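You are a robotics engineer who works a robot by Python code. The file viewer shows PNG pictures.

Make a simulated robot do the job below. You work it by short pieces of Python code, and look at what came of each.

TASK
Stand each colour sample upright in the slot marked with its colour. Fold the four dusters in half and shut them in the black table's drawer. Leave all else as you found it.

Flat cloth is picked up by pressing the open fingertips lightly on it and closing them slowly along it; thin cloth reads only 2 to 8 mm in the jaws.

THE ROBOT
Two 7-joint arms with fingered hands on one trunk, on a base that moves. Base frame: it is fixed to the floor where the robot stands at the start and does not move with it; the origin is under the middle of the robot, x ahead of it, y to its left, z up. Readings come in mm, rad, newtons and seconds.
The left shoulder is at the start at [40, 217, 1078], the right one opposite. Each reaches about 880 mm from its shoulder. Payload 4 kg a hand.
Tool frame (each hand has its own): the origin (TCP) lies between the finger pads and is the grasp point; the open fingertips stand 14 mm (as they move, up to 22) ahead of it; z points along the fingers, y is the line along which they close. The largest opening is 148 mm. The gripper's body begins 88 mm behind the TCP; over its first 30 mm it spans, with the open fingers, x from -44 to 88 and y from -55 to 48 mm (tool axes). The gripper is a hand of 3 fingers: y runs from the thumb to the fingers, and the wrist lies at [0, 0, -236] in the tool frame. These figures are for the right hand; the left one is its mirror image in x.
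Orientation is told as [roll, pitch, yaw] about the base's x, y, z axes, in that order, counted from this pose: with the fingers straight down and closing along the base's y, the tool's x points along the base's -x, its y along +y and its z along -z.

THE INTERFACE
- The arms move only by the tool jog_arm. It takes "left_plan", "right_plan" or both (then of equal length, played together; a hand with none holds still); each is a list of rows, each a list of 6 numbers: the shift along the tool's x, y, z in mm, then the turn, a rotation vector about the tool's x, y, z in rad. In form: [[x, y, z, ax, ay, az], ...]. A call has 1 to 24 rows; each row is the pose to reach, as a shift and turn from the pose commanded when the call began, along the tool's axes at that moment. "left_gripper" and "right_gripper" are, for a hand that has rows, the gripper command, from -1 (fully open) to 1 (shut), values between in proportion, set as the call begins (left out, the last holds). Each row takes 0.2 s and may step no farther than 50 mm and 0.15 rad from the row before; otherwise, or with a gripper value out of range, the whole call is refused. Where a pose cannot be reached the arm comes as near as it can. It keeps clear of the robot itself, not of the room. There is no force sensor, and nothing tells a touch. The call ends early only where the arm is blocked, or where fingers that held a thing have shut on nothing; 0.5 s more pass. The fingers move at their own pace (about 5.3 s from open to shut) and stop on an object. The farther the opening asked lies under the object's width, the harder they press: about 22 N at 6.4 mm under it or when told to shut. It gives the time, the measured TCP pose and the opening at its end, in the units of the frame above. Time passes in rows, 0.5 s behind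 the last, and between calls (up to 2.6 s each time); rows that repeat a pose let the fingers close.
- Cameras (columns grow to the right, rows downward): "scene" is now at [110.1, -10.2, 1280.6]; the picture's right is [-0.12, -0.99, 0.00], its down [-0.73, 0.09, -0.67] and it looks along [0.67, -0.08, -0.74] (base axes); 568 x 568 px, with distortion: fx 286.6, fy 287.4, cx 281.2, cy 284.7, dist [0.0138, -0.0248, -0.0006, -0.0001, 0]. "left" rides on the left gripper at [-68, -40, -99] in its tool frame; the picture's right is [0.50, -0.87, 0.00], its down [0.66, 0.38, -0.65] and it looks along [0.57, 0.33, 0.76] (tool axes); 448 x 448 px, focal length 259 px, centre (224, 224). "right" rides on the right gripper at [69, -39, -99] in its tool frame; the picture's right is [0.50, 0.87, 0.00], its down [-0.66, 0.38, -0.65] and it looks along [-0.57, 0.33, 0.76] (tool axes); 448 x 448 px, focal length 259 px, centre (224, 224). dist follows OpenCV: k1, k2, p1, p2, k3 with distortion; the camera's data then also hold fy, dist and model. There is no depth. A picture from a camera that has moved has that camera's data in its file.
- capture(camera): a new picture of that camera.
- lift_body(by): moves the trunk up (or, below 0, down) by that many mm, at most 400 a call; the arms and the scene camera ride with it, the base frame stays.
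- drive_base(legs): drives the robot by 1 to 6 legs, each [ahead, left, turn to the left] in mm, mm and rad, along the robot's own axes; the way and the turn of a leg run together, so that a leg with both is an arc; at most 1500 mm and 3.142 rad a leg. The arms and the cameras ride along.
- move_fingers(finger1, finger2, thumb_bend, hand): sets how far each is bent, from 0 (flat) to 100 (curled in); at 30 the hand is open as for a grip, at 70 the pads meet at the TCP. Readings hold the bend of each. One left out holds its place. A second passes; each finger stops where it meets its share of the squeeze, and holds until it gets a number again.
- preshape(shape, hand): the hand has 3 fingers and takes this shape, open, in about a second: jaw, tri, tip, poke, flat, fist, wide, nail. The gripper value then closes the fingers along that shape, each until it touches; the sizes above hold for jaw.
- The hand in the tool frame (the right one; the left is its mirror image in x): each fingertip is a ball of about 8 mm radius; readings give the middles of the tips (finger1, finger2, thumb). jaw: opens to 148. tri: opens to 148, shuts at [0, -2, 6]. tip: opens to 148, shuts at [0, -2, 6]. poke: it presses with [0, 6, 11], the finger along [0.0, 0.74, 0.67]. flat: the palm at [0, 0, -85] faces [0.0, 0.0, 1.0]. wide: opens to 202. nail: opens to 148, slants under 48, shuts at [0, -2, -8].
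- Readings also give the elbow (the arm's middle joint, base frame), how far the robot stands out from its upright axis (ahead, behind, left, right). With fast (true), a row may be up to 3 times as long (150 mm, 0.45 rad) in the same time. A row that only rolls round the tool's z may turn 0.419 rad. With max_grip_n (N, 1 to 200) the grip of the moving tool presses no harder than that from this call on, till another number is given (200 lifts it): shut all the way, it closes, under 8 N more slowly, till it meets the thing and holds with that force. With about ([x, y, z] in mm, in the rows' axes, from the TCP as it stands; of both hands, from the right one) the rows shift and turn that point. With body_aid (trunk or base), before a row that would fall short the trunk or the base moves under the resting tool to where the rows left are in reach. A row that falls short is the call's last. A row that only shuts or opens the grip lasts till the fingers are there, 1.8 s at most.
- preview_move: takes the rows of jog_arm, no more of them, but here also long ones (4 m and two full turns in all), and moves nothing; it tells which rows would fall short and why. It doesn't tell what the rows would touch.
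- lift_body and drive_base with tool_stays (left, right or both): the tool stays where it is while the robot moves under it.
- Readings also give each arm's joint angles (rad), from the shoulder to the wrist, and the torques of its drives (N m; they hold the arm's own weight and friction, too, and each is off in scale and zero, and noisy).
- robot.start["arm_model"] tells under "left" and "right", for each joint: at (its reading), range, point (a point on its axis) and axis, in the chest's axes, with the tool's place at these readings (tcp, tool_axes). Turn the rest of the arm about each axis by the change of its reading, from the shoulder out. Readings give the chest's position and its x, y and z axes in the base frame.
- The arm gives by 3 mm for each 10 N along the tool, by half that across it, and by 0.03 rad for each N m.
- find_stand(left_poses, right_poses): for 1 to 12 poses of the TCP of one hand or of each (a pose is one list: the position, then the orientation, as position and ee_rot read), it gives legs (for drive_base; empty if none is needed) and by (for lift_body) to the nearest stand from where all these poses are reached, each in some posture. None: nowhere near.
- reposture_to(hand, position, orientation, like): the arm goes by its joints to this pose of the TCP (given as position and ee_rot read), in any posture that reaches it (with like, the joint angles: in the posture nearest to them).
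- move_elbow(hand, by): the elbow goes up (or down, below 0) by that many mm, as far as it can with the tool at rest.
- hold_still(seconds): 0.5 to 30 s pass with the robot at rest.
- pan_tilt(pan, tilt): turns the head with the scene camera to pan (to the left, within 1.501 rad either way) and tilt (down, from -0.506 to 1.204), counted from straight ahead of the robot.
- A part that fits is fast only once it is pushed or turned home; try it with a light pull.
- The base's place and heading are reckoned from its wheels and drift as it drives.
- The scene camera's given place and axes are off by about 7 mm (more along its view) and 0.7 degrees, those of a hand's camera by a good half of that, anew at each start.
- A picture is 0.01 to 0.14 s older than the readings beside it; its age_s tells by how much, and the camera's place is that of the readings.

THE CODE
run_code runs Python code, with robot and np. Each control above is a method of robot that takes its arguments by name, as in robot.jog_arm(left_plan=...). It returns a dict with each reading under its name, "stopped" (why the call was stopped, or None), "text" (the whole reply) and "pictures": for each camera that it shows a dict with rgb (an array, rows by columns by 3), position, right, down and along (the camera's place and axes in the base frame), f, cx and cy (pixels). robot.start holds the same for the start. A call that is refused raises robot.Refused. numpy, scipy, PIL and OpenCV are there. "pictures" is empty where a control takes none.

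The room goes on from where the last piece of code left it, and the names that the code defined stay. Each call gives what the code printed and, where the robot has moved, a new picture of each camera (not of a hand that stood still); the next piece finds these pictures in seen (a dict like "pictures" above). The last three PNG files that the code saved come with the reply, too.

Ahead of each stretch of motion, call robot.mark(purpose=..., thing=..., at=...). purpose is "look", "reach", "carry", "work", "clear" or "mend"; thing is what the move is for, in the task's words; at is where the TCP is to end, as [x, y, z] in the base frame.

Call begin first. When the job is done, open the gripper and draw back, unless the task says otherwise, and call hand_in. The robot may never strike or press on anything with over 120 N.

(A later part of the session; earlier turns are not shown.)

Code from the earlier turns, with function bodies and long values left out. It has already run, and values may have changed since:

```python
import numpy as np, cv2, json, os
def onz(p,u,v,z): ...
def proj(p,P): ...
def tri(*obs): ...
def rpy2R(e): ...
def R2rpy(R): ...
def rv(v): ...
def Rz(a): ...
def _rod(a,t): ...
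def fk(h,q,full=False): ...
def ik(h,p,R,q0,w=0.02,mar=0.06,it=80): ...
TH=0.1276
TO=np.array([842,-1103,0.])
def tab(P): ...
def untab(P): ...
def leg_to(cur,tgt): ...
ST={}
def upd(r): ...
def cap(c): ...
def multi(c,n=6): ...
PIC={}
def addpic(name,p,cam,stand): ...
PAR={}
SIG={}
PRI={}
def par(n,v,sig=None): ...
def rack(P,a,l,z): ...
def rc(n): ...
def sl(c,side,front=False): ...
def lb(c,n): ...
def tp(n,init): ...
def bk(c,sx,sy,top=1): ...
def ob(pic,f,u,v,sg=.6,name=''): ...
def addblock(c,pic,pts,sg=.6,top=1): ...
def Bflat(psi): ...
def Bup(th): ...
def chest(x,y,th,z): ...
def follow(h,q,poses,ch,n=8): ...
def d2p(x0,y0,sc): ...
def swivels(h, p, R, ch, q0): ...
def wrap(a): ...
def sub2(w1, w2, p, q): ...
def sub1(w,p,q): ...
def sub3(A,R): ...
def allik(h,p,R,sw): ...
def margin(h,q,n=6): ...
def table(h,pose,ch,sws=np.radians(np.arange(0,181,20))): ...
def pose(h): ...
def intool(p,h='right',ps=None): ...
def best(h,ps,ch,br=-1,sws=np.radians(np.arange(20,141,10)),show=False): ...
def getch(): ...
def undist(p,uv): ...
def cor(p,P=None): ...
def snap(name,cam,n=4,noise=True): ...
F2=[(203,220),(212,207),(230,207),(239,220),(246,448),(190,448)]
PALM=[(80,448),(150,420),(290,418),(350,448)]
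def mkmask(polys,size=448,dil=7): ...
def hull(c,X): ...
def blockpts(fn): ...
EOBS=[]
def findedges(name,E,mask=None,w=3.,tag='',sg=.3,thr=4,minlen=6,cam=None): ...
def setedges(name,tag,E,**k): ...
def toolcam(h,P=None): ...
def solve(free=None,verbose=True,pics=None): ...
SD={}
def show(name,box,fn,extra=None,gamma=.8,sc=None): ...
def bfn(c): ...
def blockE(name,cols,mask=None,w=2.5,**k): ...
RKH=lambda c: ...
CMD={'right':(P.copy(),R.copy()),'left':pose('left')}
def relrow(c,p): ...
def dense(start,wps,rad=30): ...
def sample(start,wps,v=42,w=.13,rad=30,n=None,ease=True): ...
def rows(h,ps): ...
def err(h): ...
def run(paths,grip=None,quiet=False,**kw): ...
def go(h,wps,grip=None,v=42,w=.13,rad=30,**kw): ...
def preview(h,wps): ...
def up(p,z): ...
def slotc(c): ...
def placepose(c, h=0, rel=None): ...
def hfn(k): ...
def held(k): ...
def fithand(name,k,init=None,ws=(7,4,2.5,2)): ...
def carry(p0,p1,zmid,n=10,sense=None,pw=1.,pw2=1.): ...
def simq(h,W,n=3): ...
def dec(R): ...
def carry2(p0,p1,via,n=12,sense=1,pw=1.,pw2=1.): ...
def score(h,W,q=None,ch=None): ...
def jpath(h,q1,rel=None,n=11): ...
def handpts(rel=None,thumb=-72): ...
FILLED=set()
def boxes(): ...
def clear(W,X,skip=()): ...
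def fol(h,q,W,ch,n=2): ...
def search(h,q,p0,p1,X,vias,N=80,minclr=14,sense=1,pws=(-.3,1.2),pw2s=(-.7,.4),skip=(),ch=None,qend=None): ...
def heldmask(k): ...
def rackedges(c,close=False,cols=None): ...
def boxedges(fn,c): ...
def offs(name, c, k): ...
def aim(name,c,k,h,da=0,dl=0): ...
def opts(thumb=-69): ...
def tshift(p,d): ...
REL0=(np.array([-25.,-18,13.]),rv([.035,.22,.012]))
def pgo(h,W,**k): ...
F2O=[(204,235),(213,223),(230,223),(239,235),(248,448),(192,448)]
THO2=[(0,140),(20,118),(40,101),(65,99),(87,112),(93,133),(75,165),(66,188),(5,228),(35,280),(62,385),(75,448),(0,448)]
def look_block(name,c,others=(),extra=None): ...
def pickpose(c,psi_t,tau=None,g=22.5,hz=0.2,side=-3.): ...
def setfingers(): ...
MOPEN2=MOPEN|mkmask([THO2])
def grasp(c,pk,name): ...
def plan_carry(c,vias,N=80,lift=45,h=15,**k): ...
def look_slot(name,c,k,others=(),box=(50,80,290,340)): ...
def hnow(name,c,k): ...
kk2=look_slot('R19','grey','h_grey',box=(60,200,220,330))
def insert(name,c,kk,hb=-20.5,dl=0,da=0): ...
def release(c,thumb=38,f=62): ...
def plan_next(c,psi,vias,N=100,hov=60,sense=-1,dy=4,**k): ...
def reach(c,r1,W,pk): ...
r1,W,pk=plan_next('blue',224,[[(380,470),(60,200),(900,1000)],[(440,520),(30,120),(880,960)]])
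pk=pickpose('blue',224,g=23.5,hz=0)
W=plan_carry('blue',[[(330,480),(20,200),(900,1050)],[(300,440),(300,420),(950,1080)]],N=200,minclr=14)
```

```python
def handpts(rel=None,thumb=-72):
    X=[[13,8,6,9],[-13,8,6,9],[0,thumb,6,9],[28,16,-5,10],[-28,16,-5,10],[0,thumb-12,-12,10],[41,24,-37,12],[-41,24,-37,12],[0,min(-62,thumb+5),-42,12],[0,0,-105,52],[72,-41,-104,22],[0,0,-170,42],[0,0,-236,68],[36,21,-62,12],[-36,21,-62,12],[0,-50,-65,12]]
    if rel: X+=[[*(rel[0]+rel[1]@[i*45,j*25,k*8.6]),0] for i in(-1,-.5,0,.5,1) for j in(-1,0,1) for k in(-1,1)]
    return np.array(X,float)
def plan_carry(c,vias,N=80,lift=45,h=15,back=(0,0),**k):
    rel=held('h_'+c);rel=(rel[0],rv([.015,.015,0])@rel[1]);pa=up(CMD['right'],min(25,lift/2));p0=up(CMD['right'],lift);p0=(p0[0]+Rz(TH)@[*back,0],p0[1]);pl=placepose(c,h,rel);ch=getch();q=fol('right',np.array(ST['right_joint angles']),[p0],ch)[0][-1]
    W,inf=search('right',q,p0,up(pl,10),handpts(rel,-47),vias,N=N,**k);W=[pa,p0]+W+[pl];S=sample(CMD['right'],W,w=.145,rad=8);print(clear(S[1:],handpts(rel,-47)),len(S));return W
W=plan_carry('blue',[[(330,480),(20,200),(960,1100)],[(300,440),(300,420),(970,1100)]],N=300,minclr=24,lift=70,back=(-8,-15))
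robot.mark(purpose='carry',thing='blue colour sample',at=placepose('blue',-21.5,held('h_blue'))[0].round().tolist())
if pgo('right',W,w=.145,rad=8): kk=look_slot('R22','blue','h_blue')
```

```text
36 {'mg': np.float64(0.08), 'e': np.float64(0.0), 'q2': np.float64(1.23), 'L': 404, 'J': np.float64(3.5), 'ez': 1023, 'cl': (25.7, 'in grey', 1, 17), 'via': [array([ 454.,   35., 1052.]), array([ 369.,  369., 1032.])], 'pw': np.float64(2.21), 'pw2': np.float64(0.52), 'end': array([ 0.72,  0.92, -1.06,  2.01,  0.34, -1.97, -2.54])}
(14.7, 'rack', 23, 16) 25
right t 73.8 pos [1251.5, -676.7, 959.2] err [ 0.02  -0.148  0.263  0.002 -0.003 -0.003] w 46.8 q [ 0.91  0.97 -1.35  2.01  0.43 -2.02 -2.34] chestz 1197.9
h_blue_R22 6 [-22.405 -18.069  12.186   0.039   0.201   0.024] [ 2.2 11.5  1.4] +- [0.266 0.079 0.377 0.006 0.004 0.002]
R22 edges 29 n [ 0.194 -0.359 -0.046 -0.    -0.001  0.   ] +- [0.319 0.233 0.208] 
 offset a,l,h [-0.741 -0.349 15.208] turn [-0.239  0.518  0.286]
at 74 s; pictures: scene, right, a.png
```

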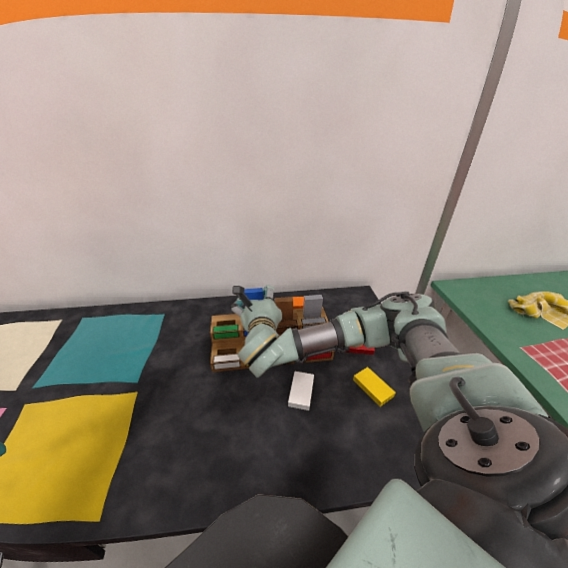

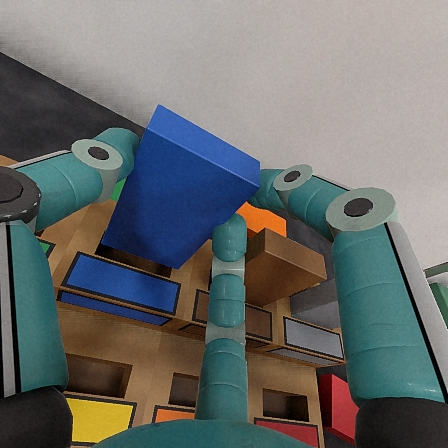

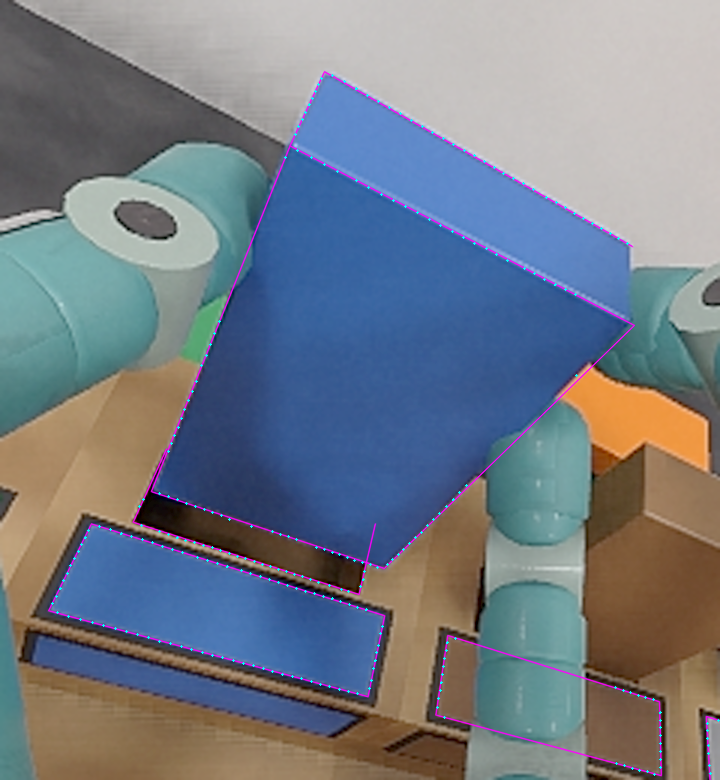

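```python
def insert(name,c,kk,hb=-20.8,dl=0,da=0):
    h0=offs(name,c,kk)[0][2];a1=aim(name,c,kk,2.,dl=dl,da=da);a2=aim(name,c,kk,-7,dl=dl,da=da);a3=aim(name,c,kk,hb,dl=dl-.4,da=da-.2)
    run({'right':([up(a1,4)] if h0>8 else [])+[a1,up(a1,-2.),up(a1,-5),a2]})
    p=snap(name+'b','right',noise=False);fithand(name+'b',kk+'b',PAR[kk],ws=(4,2));d=PAR[kk+'b']-PAR[kk];e=err('right');print('shift in hand',d)
    if d[0]+e[0]>2.2 or np.abs(d[3:]).max()>.04: print('RESISTS');return False
    go('right',[a3],v=8);return True
if insert('R22','blue',kk): release('blue',38)
```

```text
right t 75.3 pos [1251.6, -676.3, 937.0] err [ 0.195 -0.438  0.344 -0.001 -0.004 -0.   ] w 46.8 q [ 0.88  0.95 -1.37  1.96  0.37 -2.   -2.3 ] chestz 1197.9
h_blue_R22b 6 [-22.389 -17.992  12.763   0.031   0.21    0.021] [ 1.8 12.   1.2] +- [0.246 0.077 0.349 0.006 0.004 0.002]
shift in hand [ 0.016  0.076  0.577 -0.007  0.009 -0.003]
right t 76.2 pos [1251.1, -677.1, 923.6] err [ 0.502 -0.083 -0.111 -0.001 -0.003 -0.   ] w 46.8 q [ 0.86  0.94 -1.38  1.94  0.34 -1.99 -2.28] chestz 1197.9
[62.0, 62.0, 40.0] [[20.3, 9.7, 5.5], [-18.9, 11.7, 6.2], [-0.5, -69.3, 5.3]] [ 0.224 -0.025 -0.47  -0.001 -0.003  0.   ]
at 78 s; pictures: scene, right
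```

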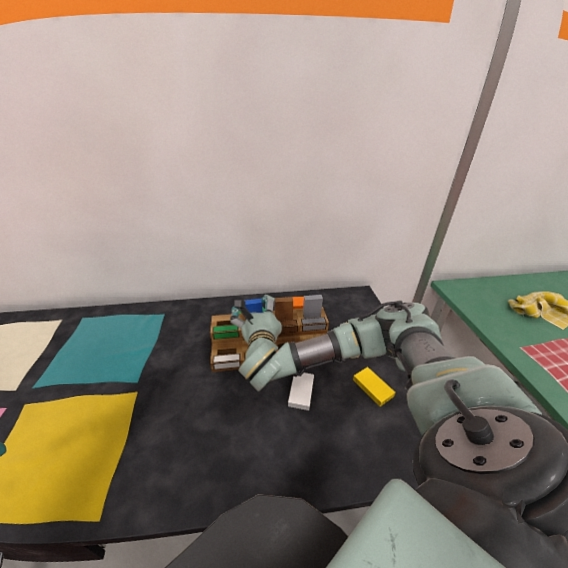

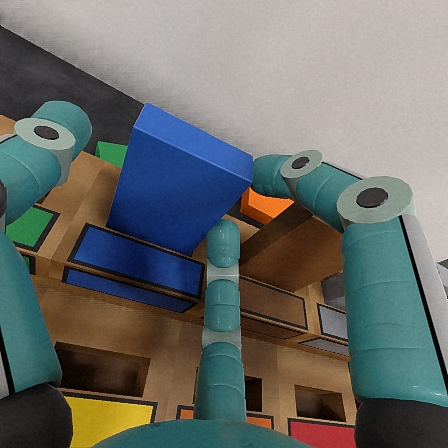

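```python
r1,W,pk=plan_next('red',256,[[(330,420),(200,380),(930,1020)],[(300,400),(20,120),(880,980)]],N=150,dy=5)
if reach('red',r1,W,pk):
    setfingers();look_block('R23','red')
```

```text
110 {'mg': np.float64(0.34), 'e': np.float64(0.0), 'q2': np.float64(1.66), 'L': 302, 'J': np.float64(2.1), 'ez': 1059, 'cl': (16.0, 'in grey', 6, 5), 'via': [array([416., 260., 937.]), array([374.,  68., 902.])], 'pw': np.float64(0.87), 'pw2': np.float64(1.73), 'end': array([ 0.74,  1.66, -1.13,  1.58,  2.15, -1.22, -2.1 ])}
at pick [ 0.7   1.58 -1.23  1.51  2.09 -1.06 -2.2 ] 0.0 clear (16.0, 'in grey', 8, 5) (36.3, 'yellow', 0, 4)
right t 82.5 pos [1196.3, -970.7, 843.2] err [-0.125 -0.05  -0.175 -0.005  0.    -0.001] w 67.4 q [ 0.69  1.63 -1.17  1.55  2.12 -1.12 -2.16] chestz 1197.9
[66.0, 66.0, 40.0] [[12.8, 7.5, 6.0], [-13.3, 8.1, 6.1], [-0.5, -69.3, 5.3]]
red [7] moved [ 0.206  0.38  -0.003] sd [0.077 0.072 0.002]
n [-0.002 -0.005  0.24  -0.     0.     0.   ]
at 83 s; pictures: scene, right, a.png
```

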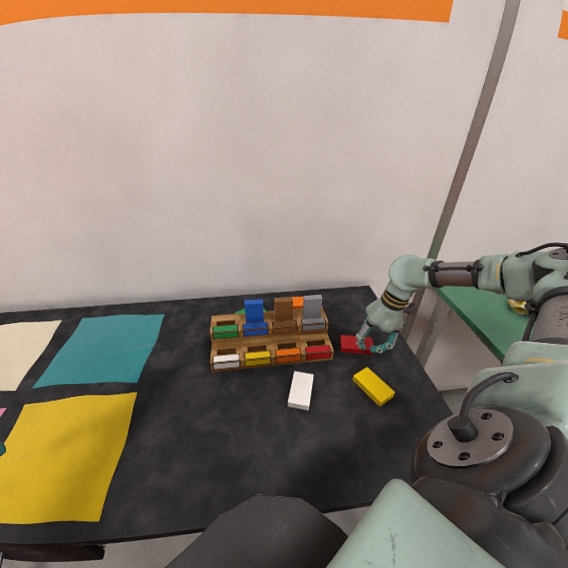

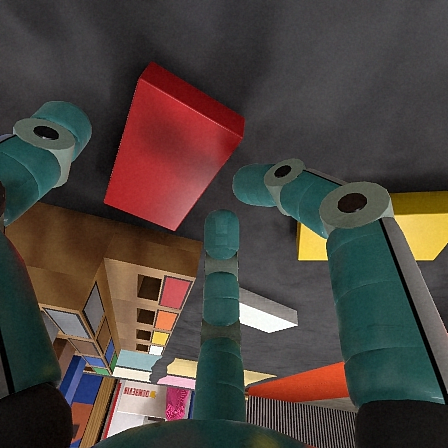

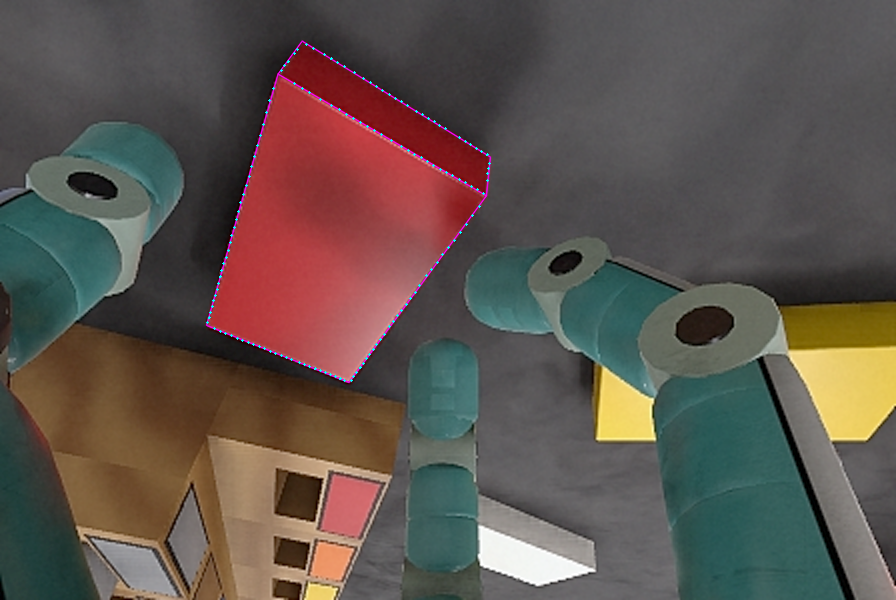

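```python
pk=pickpose('red',256,g=24,hz=0)
grasp('red',pk,'R24')
print('final pose clearance',clear([placepose('red',-21,held('h_red'))],handpts(None,-47)),clear([placepose('red',-21,held('h_red'))],handpts(None,-47),skip=['rack']))
W=plan_carry('red',[[(330,400),(40,150),(880,960)],[(330,400),(150,230),(920,980)]],N=120,minclr=20,lift=45,back=(-3,-5))
```

```text
right t 84.2 pos [1197.0, -971.7, 817.0] err [-0.094 -0.78  -0.181 -0.006  0.    -0.005] w 62.4 q [ 0.66  1.59 -1.19  1.51  2.1  -1.06 -2.21] chestz 1197.9
46.6 [65.0, 65.0, 51.0] [[13.2, 13.5, 5.7], [-12.7, 12.0, 6.8], [-0.6, -47.6, 6.1]] [-0.487 -0.856 -1.018 -0.005  0.    -0.003]
init [-22.465 -17.425  13.947   0.004   0.209   0.004]
h_red 6 [-22.974 -18.296  14.134   0.014   0.209   0.017] [ 0.8 12.   1. ] +- [0.249 0.074 0.353 0.006 0.004 0.002]
tips in block [[37.7, 31.1, -1.1], [12.1, 30.0, -5.4], [23.0, -29.8, -2.9]]
final pose clearance (13.3, 'rack', 0, 4) (39.4, 'table', 0, 7)
91 {'mg': np.float64(0.21), 'e': np.float64(0.1), 'q2': np.float64(1.59), 'L': 157, 'J': np.float64(2.9), 'ez': 1104, 'cl': (20.4, 'rack', 8, 21), 'via': [array([391., 124., 930.]), array([370., 224., 926.])], 'pw': np.float64(0.95), 'pw2': np.float64(1.02), 'end': array([ 0.65,  1.39, -1.46,  2.27,  0.18, -1.91, -2.07])}
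(14.7, 'rack', 17, 16) 19
at 85 s; pictures: scene, right, a.png
```

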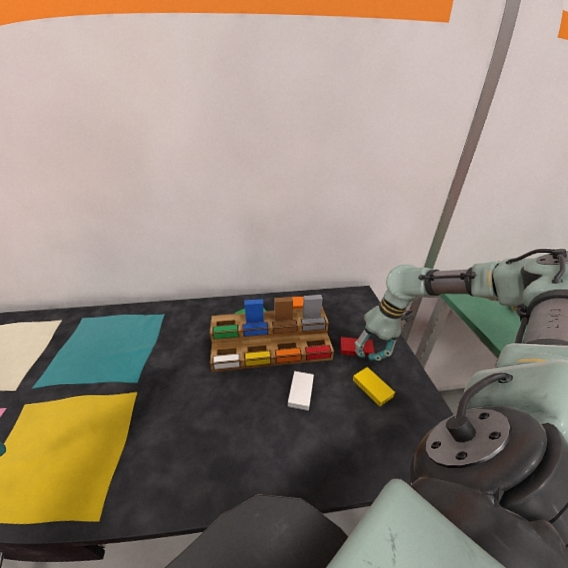

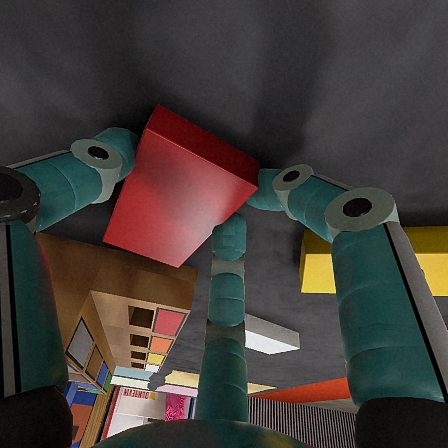

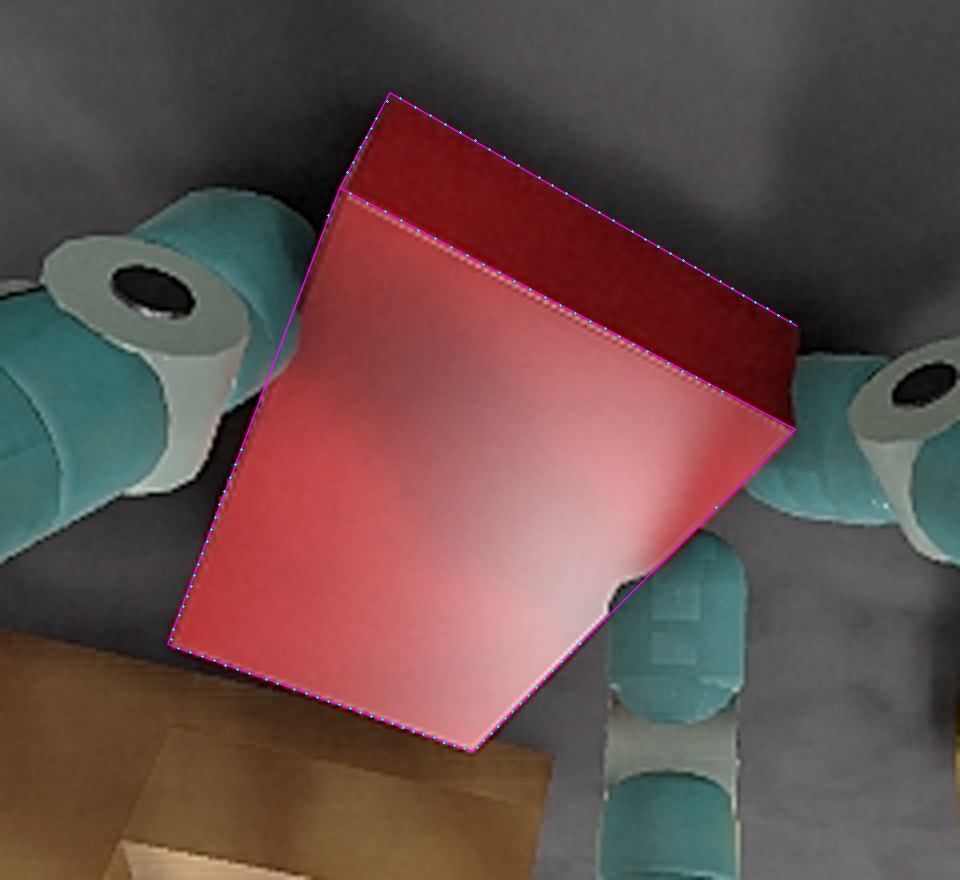

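```python
robot.mark(purpose='carry',thing='red colour sample',at=placepose('red',-21.5,held('h_red'))[0].round().tolist())
if pgo('right',W,w=.145,rad=8): kk=look_slot('R25','red','h_red')
```

```text
right t 89.6 pos [1201.9, -848.1, 919.9] err [ 0.073 -0.496 -0.146  0.004 -0.    -0.003] w 46.8 q [ 0.7   1.38 -1.54  2.26  0.16 -1.92 -2.03] chestz 1198.2
h_red_R25 6 [-22.511 -18.043  13.638   0.027   0.216   0.008] [ 1.6 12.4  0.5] +- [0.265 0.076 0.376 0.006 0.004 0.002]
R25 edges 11 n [ 0.331  0.117 -0.042  0.     0.    -0.   ] +- [0.282 0.345 0.314] 
 offset a,l,h [-0.725 -0.096 15.681] turn [-0.734  0.405  0.141]
at 90 s; pictures: scene, right, a.png
```

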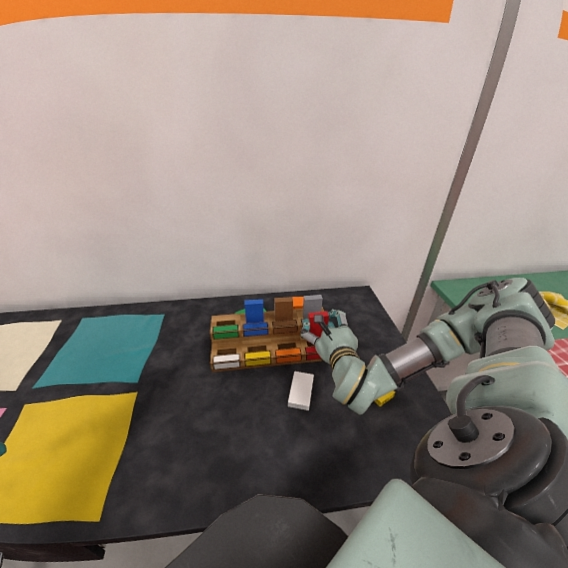

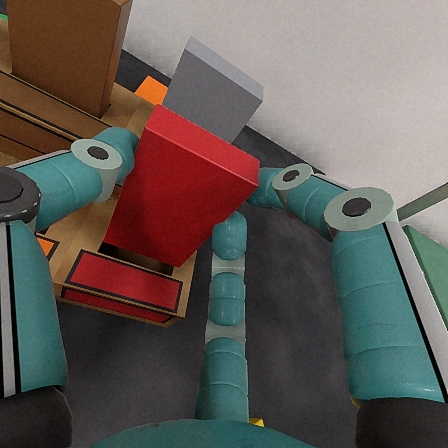

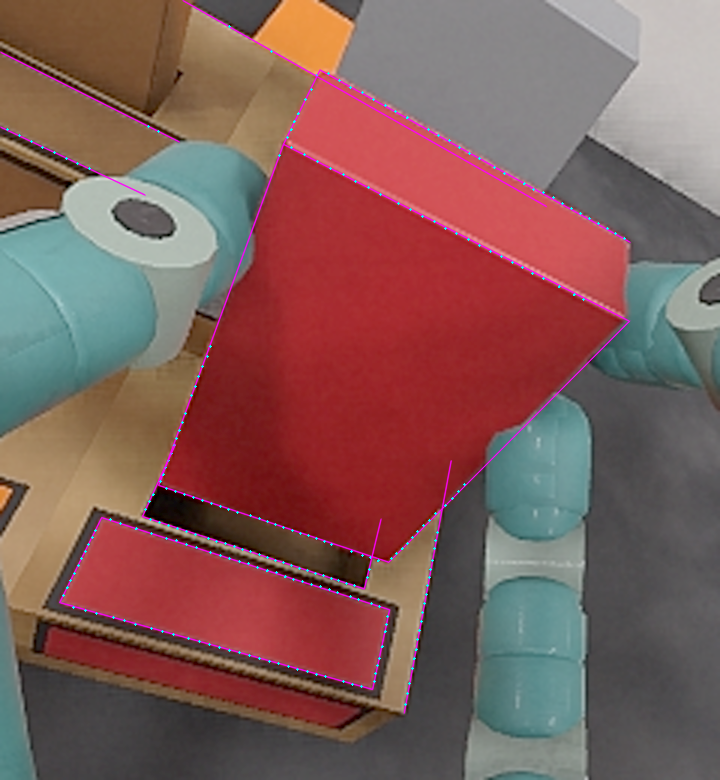

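```python
if insert('R25','red',kk): release('red',38)
# green, refined from the hand pictures so far
for nm in('R9','R10','R11'):
    print(nm,[e['pts'][[0,-1]].round().tolist() for e in EOBS if e['pic']==nm and e['tag']=='green'])
for c in('green','orange'):
    b=PAR['b_'+c];print(c,tab([b[0],b[1],0]),np.degrees(b[2]-TH),SD['b_'+c])
print(tab([*ST['robot x, y, heading'][:2],0]),np.degrees(ST['robot x, y, heading'][2]-TH))
for ps in(296,116):
    pk=pickpose('green',ps);print(ps,tab(pk[0]),tab(pk[0]-236*pk[1][:,2]),clear([pk],handpts(None,-70),skip=['table','green']),clear([pk],handpts(None,-70),skip=['table','green','rack']),clear([up(pk,z) for z in range(0,150,10)],handpts(REL0,-47),skip=['table','green']))
for ps in(265,85):
    pk=pickpose('orange',ps);print(ps,tab(pk[0]),tab(pk[0]-236*pk[1][:,2]),clear([pk],handpts(None,-70),skip=['table','orange']))
```

```text
right t 91.1 pos [1202.6, -849.5, 896.9] err [ 0.109  0.19   0.203 -0.005 -0.     0.001] w 46.8 q [ 0.66  1.34 -1.56  2.19  0.12 -1.93 -1.96] chestz 1198.2
h_red_R25b 6 [-22.175 -17.99   13.692   0.025   0.227   0.008] [ 1.5 13.   0.5] +- [0.258 0.079 0.37  0.006 0.004 0.002]
shift in hand [ 0.336  0.053  0.054 -0.002  0.01   0.   ]
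right t 91.9 pos [1202.4, -849.6, 883.7] err [ 0.693 -0.131  0.053 -0.002  0.002  0.002] w 46.8 q [ 0.64  1.32 -1.56  2.16  0.1  -1.93 -1.94] chestz 1198.2
[62.0, 62.0, 40.0] [[19.9, 12.3, 6.8], [-19.4, 11.5, 5.7], [0.2, -69.5, 6.2]] [ 0.159  0.292  0.436 -0.003  0.002  0.001]
R9 [[[83.0, 135.0], [5.0, 123.0]]]
R10 []
R11 []
green [573.577 398.093   0.   ] 115.75552580683008 [2.124 3.025 0.014]
orange [609.07  237.513   0.   ] 86.78635344803624 [0.16  0.225 0.004]
[-253.098  384.736    0.   ] 35.25982271235086
296 [558.678 364.538 817.003] [ 579.999  320.345 1047.846] (7.5, 'rack', 0, 7) (33.5, 'in blue', 0, 7) (7.5, 'rack', 0, 7)
116 [588.477 431.649 817.003] [ 567.155  475.841 1047.846] (0.1, 'rack', 0, 5) (29.9, 'in blue', 0, 5) (8.7, 'rack', 0, 10)
265 [579.783 215.372 817.003] [ 577.032  166.382 1047.846] (23.5, 'wall', 0, 5)
85 [638.357 259.653 817.003] [ 641.108  308.643 1047.846] (-14.1, 'wall', 0, 12)
at 93 s; pictures: scene, right
```

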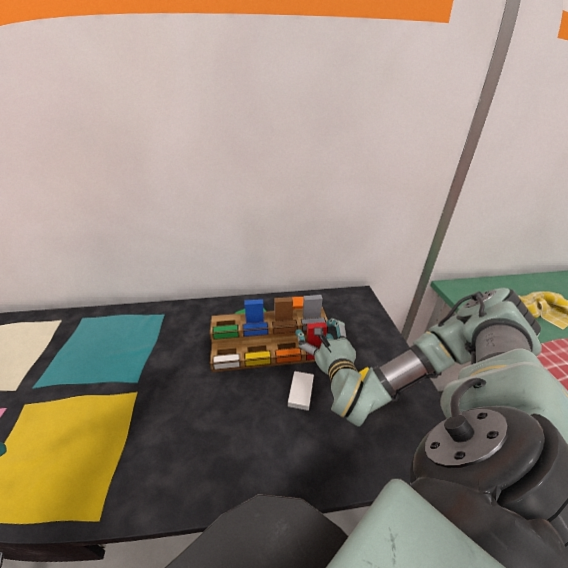

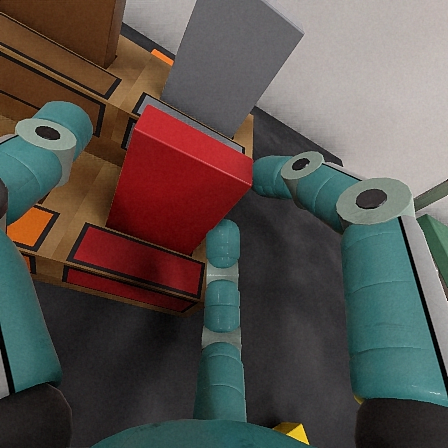

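```python
COL=np.array([(240,-80),(228,-118),(190,-148),(152,-158),(-100,-160)])
def bm(h,ps,ch):
    c,C=ch;p=C.T@(ps[0]-c);R=C.T@ps[1];b=-1
    for sw in np.radians(np.arange(30,151,10)):
        for q,e in allik(h,p,R,sw):
            if q[5]<0 and (C@e+c)[2]>950 and e[1]<-230 and q[2]<1.2: b=max(b,min(margin(h,q,7),(q[3]-.3)))
    return round(b,2)
for phi in(50,55,60,68):
  a=35-32-(COL@[np.cos(np.radians(phi)),-np.sin(np.radians(phi))]).max()
  for l in(200,260,320,380):
    for z in(1130,1198):
        p=untab([a,l,0]);ch=chest(p[0],p[1],TH+np.radians(phi),z)
        print(phi,round(a),l,z,'pick g,o,y,w',[bm('right',pickpose(c,ps),ch) for c,ps in[('green',296),('orange',265),('yellow',206),('white',341)]],'place g,o,y,w',[min(bm('right',placepose(c,h,REL0),ch) for h in(20,-21)) for c in('green','orange','yellow','white')])
```

```text
50 -234 200 1130 pick g,o,y,w [-1, np.float64(0.34), np.float64(-0.09), np.float64(0.55)] place g,o,y,w [np.float64(0.49), np.float64(-0.1), np.float64(0.11), np.float64(0.25)]
50 -234 200 1198 pick g,o,y,w [-1, np.float64(0.11), np.float64(0.02), np.float64(0.63)] place g,o,y,w [np.float64(0.56), np.float64(0.26), np.float64(0.3), np.float64(0.36)]
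50 -234 260 1130 pick g,o,y,w [-1, np.float64(0.4), np.float64(-0.08), np.float64(0.48)] place g,o,y,w [np.float64(0.39), np.float64(-0.07), np.float64(-0.03), np.float64(0.13)]
50 -234 260 1198 pick g,o,y,w [-1, np.float64(0.21), np.float64(0.03), np.float64(0.56)] place g,o,y,w [np.float64(0.51), np.float64(0.24), np.float64(0.2), np.float64(0.3)]
50 -234 320 1130 pick g,o,y,w [np.float64(0.22), np.float64(0.38), np.float64(-0.01), np.float64(0.44)] place g,o,y,w [np.float64(0.34), np.float64(-0.0), np.float64(-0.13), np.float64(0.07)]
50 -234 320 1198 pick g,o,y,w [-1, np.float64(0.18), np.float64(0.09), np.float64(0.53)] place g,o,y,w [np.float64(0.53), np.float64(0.16), np.float64(0.27), np.float64(0.16)]
50 -234 380 1130 pick g,o,y,w [np.float64(0.34), np.float64(0.28), np.float64(0.1), np.float64(0.45)] place g,o,y,w [np.float64(0.3), np.float64(-0.05), np.float64(0.03), np.float64(-0.11)]
50 -234 380 1198 pick g,o,y,w [np.float64(0.1), -1, np.float64(0.19), np.float64(0.42)] place g,o,y,w [np.float64(0.41), np.float64(0.12), np.float64(0.18), np.float64(0.31)]
55 -227 200 1130 pick g,o,y,w [-1, np.float64(0.54), np.float64(-0.15), np.float64(0.47)] place g,o,y,w [np.float64(0.36), np.float64(-0.18), np.float64(0.02), np.float64(0.15)]
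55 -227 200 1198 pick g,o,y,w [-1, np.float64(0.4), np.float64(-0.03), np.float64(0.55)] place g,o,y,w [np.float64(0.54), np.float64(0.18), np.float64(0.06), np.float64(0.23)]
55 -227 260 1130 pick g,o,y,w [np.float64(0.32), np.float64(0.57), np.float64(-0.11), np.float64(0.41)] place g,o,y,w [np.float64(0.26), -1, np.float64(-0.11), np.float64(0.1)]
55 -227 260 1198 pick g,o,y,w [np.float64(0.05), np.float64(0.43), np.float64(0.0), np.float64(0.49)] place g,o,y,w [np.float64(0.52), np.float64(0.18), np.float64(0.09), np.float64(0.11)]
55 -227 320 1130 pick g,o,y,w [np.float64(0.47), np.float64(0.54), np.float64(-0.03), np.float64(0.38)] place g,o,y,w [np.float64(0.22), np.float64(-0.06), np.float64(-0.22), np.float64(-0.11)]
55 -227 320 1198 pick g,o,y,w [np.float64(0.31), np.float64(0.39), np.float64(0.08), np.float64(0.46)] place g,o,y,w [np.float64(0.46), np.float64(0.11), np.float64(0.21), np.float64(0.01)]
55 -227 380 1130 pick g,o,y,w [np.float64(0.53), np.float64(0.44), np.float64(0.09), np.float64(0.4)] place g,o,y,w [np.float64(0.22), np.float64(-0.1), np.float64(-0.04), np.float64(-0.21)]
55 -227 380 1198 pick g,o,y,w [np.float64(0.39), np.float64(0.27), np.float64(0.19), np.float64(0.41)] place g,o,y,w [np.float64(0.33), np.float64(0.08), np.float64(0.13), np.float64(0.25)]
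60 -220 200 1130 pick g,o,y,w [np.float64(0.35), np.float64(0.68), np.float64(-0.19), np.float64(0.39)] place g,o,y,w [np.float64(0.28), np.float64(-0.22), np.float64(-0.1), np.float64(0.12)]
60 -220 200 1198 pick g,o,y,w [np.float64(0.12), np.float64(0.56), np.float64(-0.07), np.float64(0.48)] place g,o,y,w [np.float64(0.45), np.float64(0.05), np.float64(-0.08), np.float64(0.13)]
60 -220 260 1130 pick g,o,y,w [np.float64(0.53), np.float64(0.69), np.float64(-0.14), np.float64(0.34)] place g,o,y,w [np.float64(0.21), -1, np.float64(-0.21), np.float64(-0.1)]
60 -220 260 1198 pick g,o,y,w [np.float64(0.39), np.float64(0.57), np.float64(-0.02), np.float64(0.43)] place g,o,y,w [np.float64(0.45), np.float64(0.12), np.float64(-0.03), np.float64(-0.05)]
60 -220 320 1130 pick g,o,y,w [np.float64(0.63), np.float64(0.65), np.float64(-0.04), np.float64(0.33)] place g,o,y,w [np.float64(0.12), np.float64(-0.12), -1, np.float64(-0.12)]
60 -220 320 1198 pick g,o,y,w [np.float64(0.5), np.float64(0.53), np.float64(0.07), np.float64(0.41)] place g,o,y,w [np.float64(0.38), np.float64(0.06), np.float64(0.15), np.float64(-0.1)]
60 -220 380 1130 pick g,o,y,w [np.float64(0.65), np.float64(0.55), np.float64(0.1), np.float64(0.35)] place g,o,y,w [np.float64(0.15), np.float64(-0.13), np.float64(-0.1), -1]
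60 -220 380 1198 pick g,o,y,w [np.float64(0.5), np.float64(0.41), np.float64(0.2), np.float64(0.36)] place g,o,y,w [np.float64(0.26), np.float64(0.04), np.float64(0.08), np.float64(0.15)]
68 -205 200 1130 pick g,o,y,w [np.float64(0.67), np.float64(0.86), np.float64(-0.24), np.float64(0.28)] place g,o,y,w [np.float64(0.15), -1, np.float64(-0.2), np.float64(-0.1)]
68 -205 200 1198 pick g,o,y,w [np.float64(0.55), np.float64(0.76), np.float64(-0.11), np.float64(0.37)] place g,o,y,w [np.float64(0.29), np.float64(-0.09), np.float64(-0.26), np.float64(-0.05)]
68 -205 260 1130 pick g,o,y,w [np.float64(0.77), np.float64(0.77), np.float64(-0.16), np.float64(0.25)] place g,o,y,w [np.float64(0.02), -1, -1, np.float64(-0.12)]
68 -205 260 1198 pick g,o,y,w [np.float64(0.67), np.float64(0.75), np.float64(-0.04), np.float64(0.33)] place g,o,y,w [np.float64(0.31), np.float64(0.04), -1, np.float64(-0.1)]
68 -205 320 1130 pick g,o,y,w [np.float64(0.75), np.float64(0.68), np.float64(-0.03), np.float64(0.25)] place g,o,y,w [np.float64(0.06), np.float64(-0.19), -1, np.float64(-0.22)]
68 -205 320 1198 pick g,o,y,w [np.float64(0.66), np.float64(0.68), np.float64(0.08), np.float64(0.31)] place g,o,y,w [np.float64(0.26), np.float64(-0.0), np.float64(0.06), np.float64(-0.27)]
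68 -205 380 1130 pick g,o,y,w [np.float64(0.71), np.float64(0.61), np.float64(-0.11), np.float64(0.18)] place g,o,y,w [np.float64(0.03), np.float64(-0.18), np.float64(-0.18), -1]
68 -205 380 1198 pick g,o,y,w [np.float64(0.61), np.float64(0.56), np.float64(-0.01), np.float64(0.24)] place g,o,y,w [np.float64(0.15), np.float64(0.01), np.float64(0.01), np.float64(0.09)]
at 93 s; pictures: none, as the robot has not moved
```

```python
A_=np.array(ST['robot x, y, heading']);pB=untab([-224,300,0]);B_=np.array([pB[0],pB[1],TH+np.radians(58)])
def ride(p,a,b):
    M=Rz(b[2]-a[2]);return M@(p[0]-[a[0],a[1],0])+[b[0],b[1],0],M@p[1]
pk=pickpose('green',296);hv=(pk[0]+Rz(TH)@[-35,0,185],pk[1]);hA=ride(hv,B_,A_);print(tab(hA[0]))
p0=CMD['right'];r1=tshift(p0,[0,5,0]);r2=tshift(p0,[4,5,-35]);ch=getch();X=opts(-70)
q=fol('right',np.array(ST['right_joint angles']),[r1,r2],ch)[0][-1]
W,inf=search('right',q,r2,hA,X,[[(330,380),(150,220),(930,1000)],[(380,460),(100,180),(980,1030)]],N=60,sense=-1,pws=(-1,.4),pw2s=(-.5,.8),minclr=16)
W=[r2]+W
print('ride clearance',clear([ride(hA,A_,A_+(B_-A_)*t) for t in np.linspace(0,1,15)],X))
pr=robot.preview_move(right_plan=rows('right',W));print(pr['text'])
leg=leg_to(A_,B_);print(leg)
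# column clearance along the arc
for t in np.linspace(0,1,6):
    th=leg[2]*t;V=np.array([[np.sin(th),-(1-np.cos(th))],[1-np.cos(th),np.sin(th)]])/leg[2];xy=A_[:2]+Rz(A_[2])[:2,:2]@V@leg[:2];ph=A_[2]+th-TH
    print(round(35-tab([*xy,0])[0]-(COL@[np.cos(ph),-np.sin(ph)]).max()),end=' ')
```

```text
[ 461.408  155.24  1002.003]
43 {'mg': np.float64(0.17), 'e': np.float64(0.1), 'q2': np.float64(1.33), 'L': 167, 'J': np.float64(2.6), 'ez': 1106, 'cl': (25.3, 'in red', 0, 2), 'via': [array([379., 172., 997.]), array([459., 151., 993.])], 'pw': np.float64(1.27), 'pw2': np.float64(0.92), 'end': array([ 1.1 ,  1.24, -0.71,  1.15,  2.27, -2.26, -1.92])}
ride clearance (47.4, 'in grey', 4, 0)
every row is in reach
right fingertips at the last pose, as now bent (base frame): [[1271.0, -910.0, 991.0], [1265.0, -873.0, 1000.0], [1348.0, -877.0, 996.0]]
[-41.8893829587286, -79.86446758570966, 0.39689096615671116]
34 34 35 36 35 33
at 93 s; pictures: scene
```

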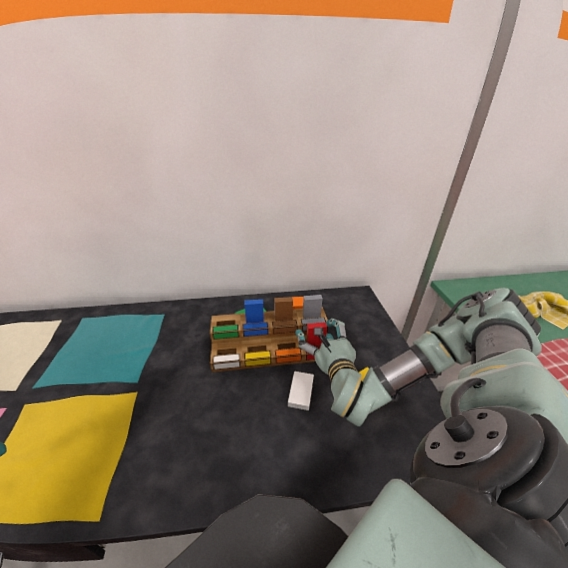

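```python
def drive(legs,**k):
    e={h:(pose(h),CMD[h]) for h in CMD};r=upd(robot.drive_base(legs=legs,**k))
    for h,(m,c) in e.items():
        P,R=pose(h);CMD[h]=(P+R@m[1].T@(c[0]-m[0]),R@m[1].T@c[1])
    print('robot',ST['robot x, y, heading'],'t',ST['time']);return r
CMD['left']=pose('left')
robot.mark(purpose='reach',thing='green colour sample',at=pk[0].round().tolist())
run({'right':[r1]+sample(r1,W,w=.145,rad=8)})
drive([leg]);print(B_,tab(pose('right')[0]))
REF=3
R26=snap('R26','right',noise=False);S26=snap('S26','scene',noise=False)
c=cor(R26)
show('R26',(0,0,448,448),'a.png',extra=[hull(c,blockpts(bfn(k))) for k in('green',)]+[proj(c,[lb(k,n)(PAR) for n in('FL','FR','BR','BL')]) for k in('green','white','yellow')]+[RKH(c)])
```

```text
right t 97.5 pos [1280.8, -890.3, 1002.2] err [ 0.111 -0.885 -0.225  0.002 -0.002  0.   ] w 67.4 q [ 1.13  1.27 -0.78  1.17  2.29 -2.22 -1.94] chestz 1198.2
robot [581.1, -836.4, 1.143] t 99.2
[ 581.645 -833.944    1.14 ] [ 523.205  370.532 1001.9  ]
at 99 s; pictures: scene, right, left, a.png
```

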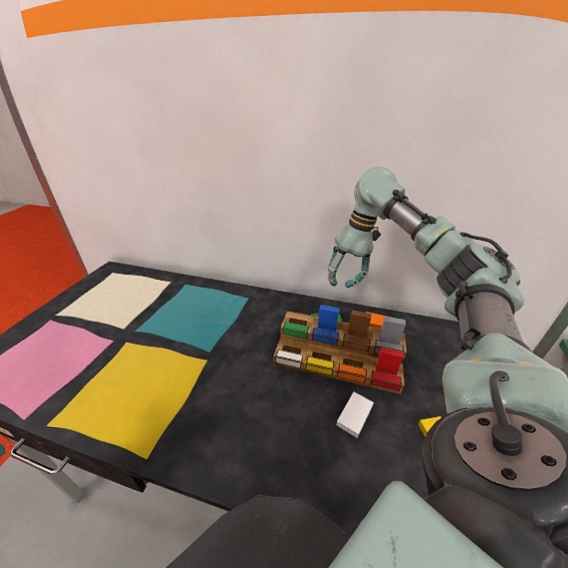

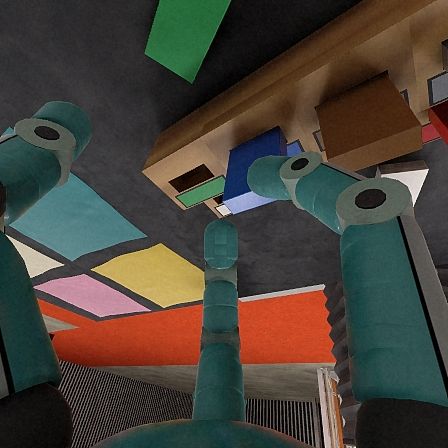

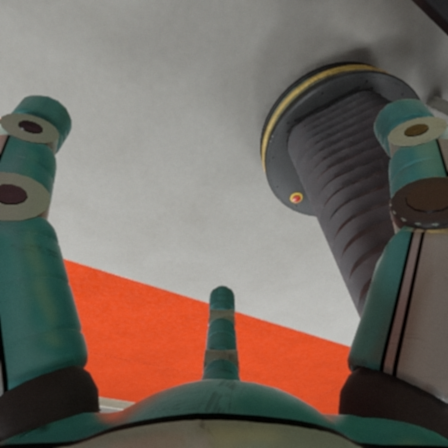

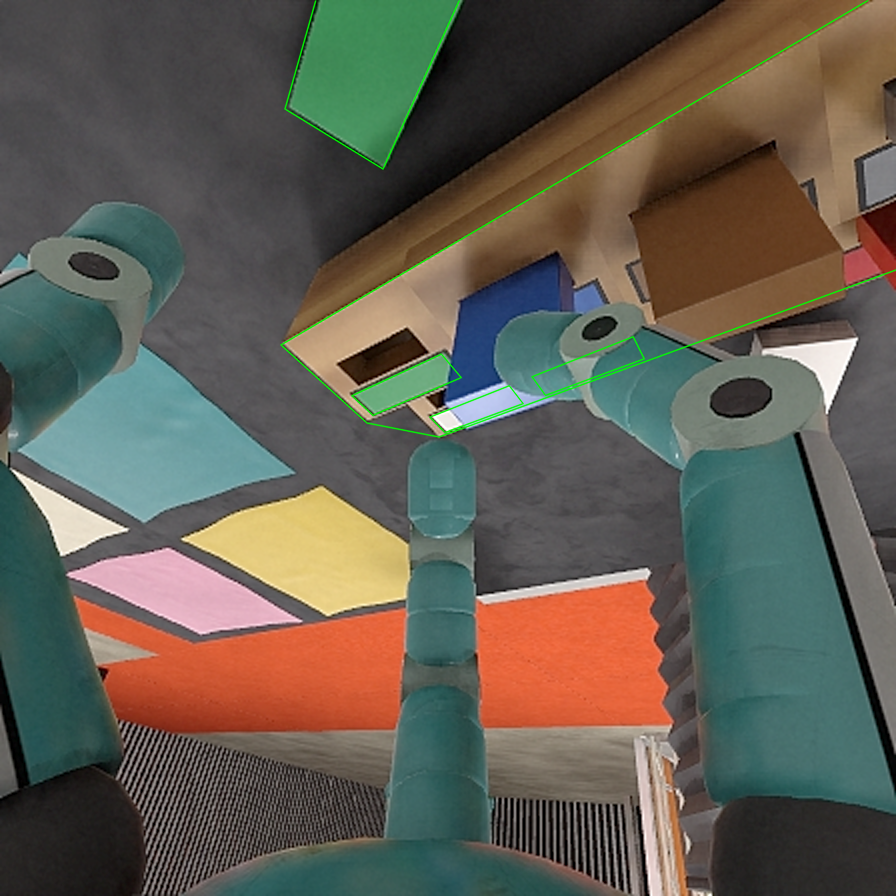

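```python
def reloc(names,masks):
    old=PAR['rp'].copy();PRI['rp']=old.copy();SIG['rp']=np.array([8,8,.02])
    for w in(3,1.5):
        for nm,mk in zip(names,masks):
            cc=cor(PIC[nm]);m=mkmask([hull(cc,np.array([slotc(f)+Rz(PAR['rp'][2])@[i*9,j*25,z] for i in(-1,1) for j in(-1,1) for z in(0,69)])) for f in FILLED],size=PIC[nm]['rgb'].shape[0],dil=5)
            setedges(nm,'rack',rackedges(cc,PIC[nm]['cam']!='scene'),mask=m if mk is None else m|mk,w=w,sg=.3 if PIC[nm]['cam']!='scene' else .8)
        solve(free=['rp'],pics=names,verbose=False)
    d=PAR['rp']-old;print('rack shift',d,SD['rp'])
    global TO,TH
    f=lambda xy:(Rz(d[2])@np.r_[np.array(xy[:2])-old[:2],0])[:2]+PAR['rp'][:2]
    for k in PAR:
        if k.startswith('b_'):PAR[k]=np.r_[f(PAR[k]),PAR[k][2]+d[2]]
    TO=np.r_[f(TO),0];TH+=d[2]
F1M=[(246,175),(255,155),(295,150),(315,150),(326,162),(365,178),(395,176),(412,192),(448,280),(448,448),(345,448),(340,230),(300,208),(260,200)]
M62=mkmask([F1M,F2O,F2,PALM,THO2])
reloc(['R26','S26'],[M62,None])
c=cor(R26);print('rack back foot',[Rz(PAR['rp'][2]).T@(onz(c,*a,PAR['zt'][0])-rack(PAR,0,0,0)) for a in[(160,132.5),(260,66),(358,1)]])
PRI['b_green']=PAR['b_green'].copy()
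for w in(4,2): print(blockE('R26',['green'],M62,w=w));solve(free=['b_green'],pics=['R26'],verbose=False)
b=PAR['b_green'];print(tab([b[0],b[1],0]),np.degrees(b[2]-TH),SD['b_green'])
pk=pickpose('green',296,g=24,hz=0,side=-2.5)
print(clear([up(pk,z) for z in range(0,190,10)],handpts(None,-70),skip=['table','green']),clear([up(pk,z) for z in range(0,190,10)],handpts(None,-70),skip=['table','green','rack']))
r=preview('right',[up(pk,150),up(pk,26),pk])
```

```text
rack shift [-0.062 -1.949 -0.004] [0.113 0.149 0.001]
rack back foot [array([140.145, 162.307,   0.   ]), array([140.833,  20.882,   0.   ]), array([141.158, -68.658,   0.   ])]
[3]
[3]
[573.217 399.25    0.   ] 115.52101697750645 [0.186 0.216 0.006]
(8.2, 'rack', 0, 7) (34.1, 'in blue', 0, 7)
every row is in reach
right fingertips at the last pose, as now bent (base frame): [[1351.0, -695.0, 807.0], [1331.0, -661.0, 815.0], [1409.0, -635.0, 811.0]]
at 99 s; pictures: scene
```

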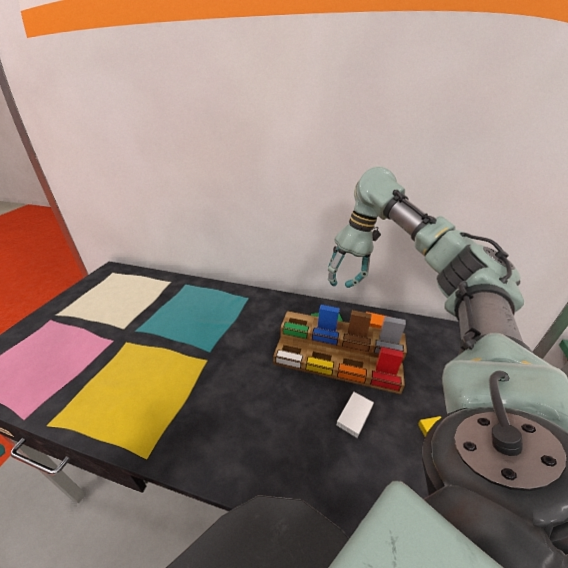

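```python
setfingers()
W=[up(tshift(pk,[0,-3,0]),150),up(tshift(pk,[0,-3,0]),80),up(pk,26)]
print(clear(sample(CMD['right'],W),handpts(None,-70),skip=['table','green']))
go('right',W,v=38,rad=30)
look_block('R27','green')
```

```text
[66.0, 66.0, 40.0] [[13.8, 8.0, 4.5], [-12.8, 8.5, 6.6], [0.2, -69.5, 6.2]]
(12.2, 'rack', 5, 7)
right t 102.0 pos [1351.8, -673.1, 843.0] err [ 0.877 -1.024 -0.388  0.004 -0.004  0.002] w 62.4 q [ 0.86  1.1  -0.66  0.8   1.96 -1.81 -2.44] chestz 1198.2
green [7] moved [-0.59   0.644  0.003] sd [0.086 0.08  0.002]
n [ 0.008 -0.009  0.457 -0.    -0.    -0.   ]
at 102 s; pictures: scene, right, a.png
```

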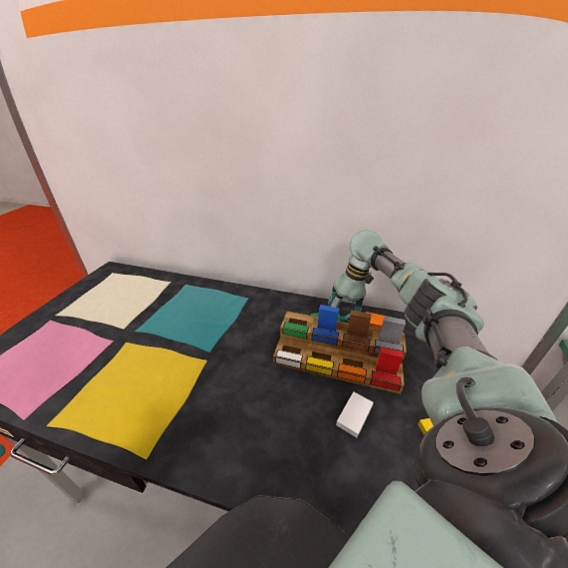

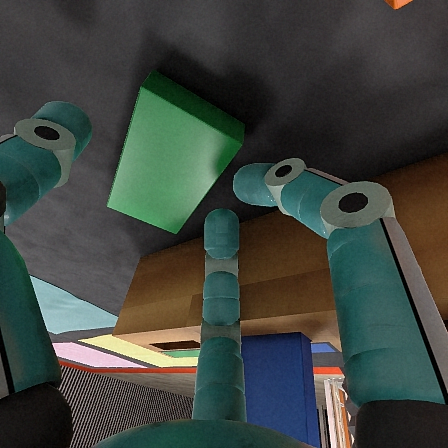

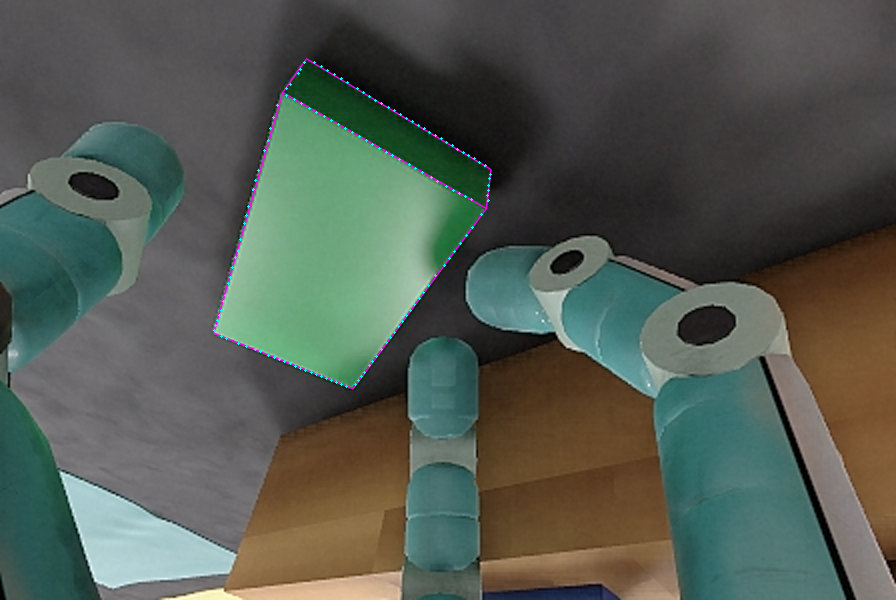

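```python
CMD['right']=(CMD['right'][0]+(pose('right')[0]-CMD['right'][0])*.8,CMD['right'][1])
pk=pickpose('green',296,g=23.5,hz=-.2,side=-2.5)
grasp('green',pk,'R28')
W=plan_carry('green',[[(540,580),(380,480),(980,1080)],[(440,500),(450,500),(990,1060)]],N=150,minclr=18,lift=125,back=(14,8),pws=(-.3,1),pw2s=(-.5,.6))
r=preview('right',W+[placepose('green',-21,held('h_green'))])
```

```text
right t 102.9 pos [1350.0, -672.0, 816.9] err [ 0.598 -0.248 -0.431  0.005 -0.002  0.004] w 62.2 q [ 0.83  1.06 -0.65  0.75  1.92 -1.75 -2.5 ] chestz 1198.2
46.8 [65.0, 65.0, 50.0] [[13.9, 12.9, 5.9], [-13.6, 12.4, 6.1], [0.4, -47.8, 6.8]] [-0.776 -1.504 -1.059  0.008 -0.006  0.004]
init [-21.837 -17.575  14.151  -0.007   0.215  -0.005]
h_green 6 [-22.75  -17.558  13.884   0.01    0.216   0.001] [ 0.5 12.4  0.1] +- [0.247 0.073 0.348 0.006 0.004 0.002]
tips in block [[37.6, 30.4, -0.2], [10.7, 29.9, -5.9], [24.1, -30.3, -1.7]]
142 {'mg': np.float64(0.21), 'e': np.float64(0.1), 'q2': np.float64(1.08), 'L': 165, 'J': np.float64(1.9), 'ez': 1068, 'cl': (21.7, 'wall', 0, 10), 'via': [array([ 550.,  394., 1000.]), array([499., 473., 993.])], 'pw': np.float64(1.66), 'pw2': np.float64(0.62), 'end': array([ 0.85,  1.05, -1.26,  2.07,  0.96, -2.66, -1.8 ])}
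(14.7, 'rack', 17, 16) 19
every row is in reach
right fingertips at the last pose, as now bent (base frame): [[1251.0, -611.0, 936.0], [1245.0, -611.0, 909.0], [1242.0, -551.0, 922.0]]
at 104 s; pictures: scene, right, a.png
```

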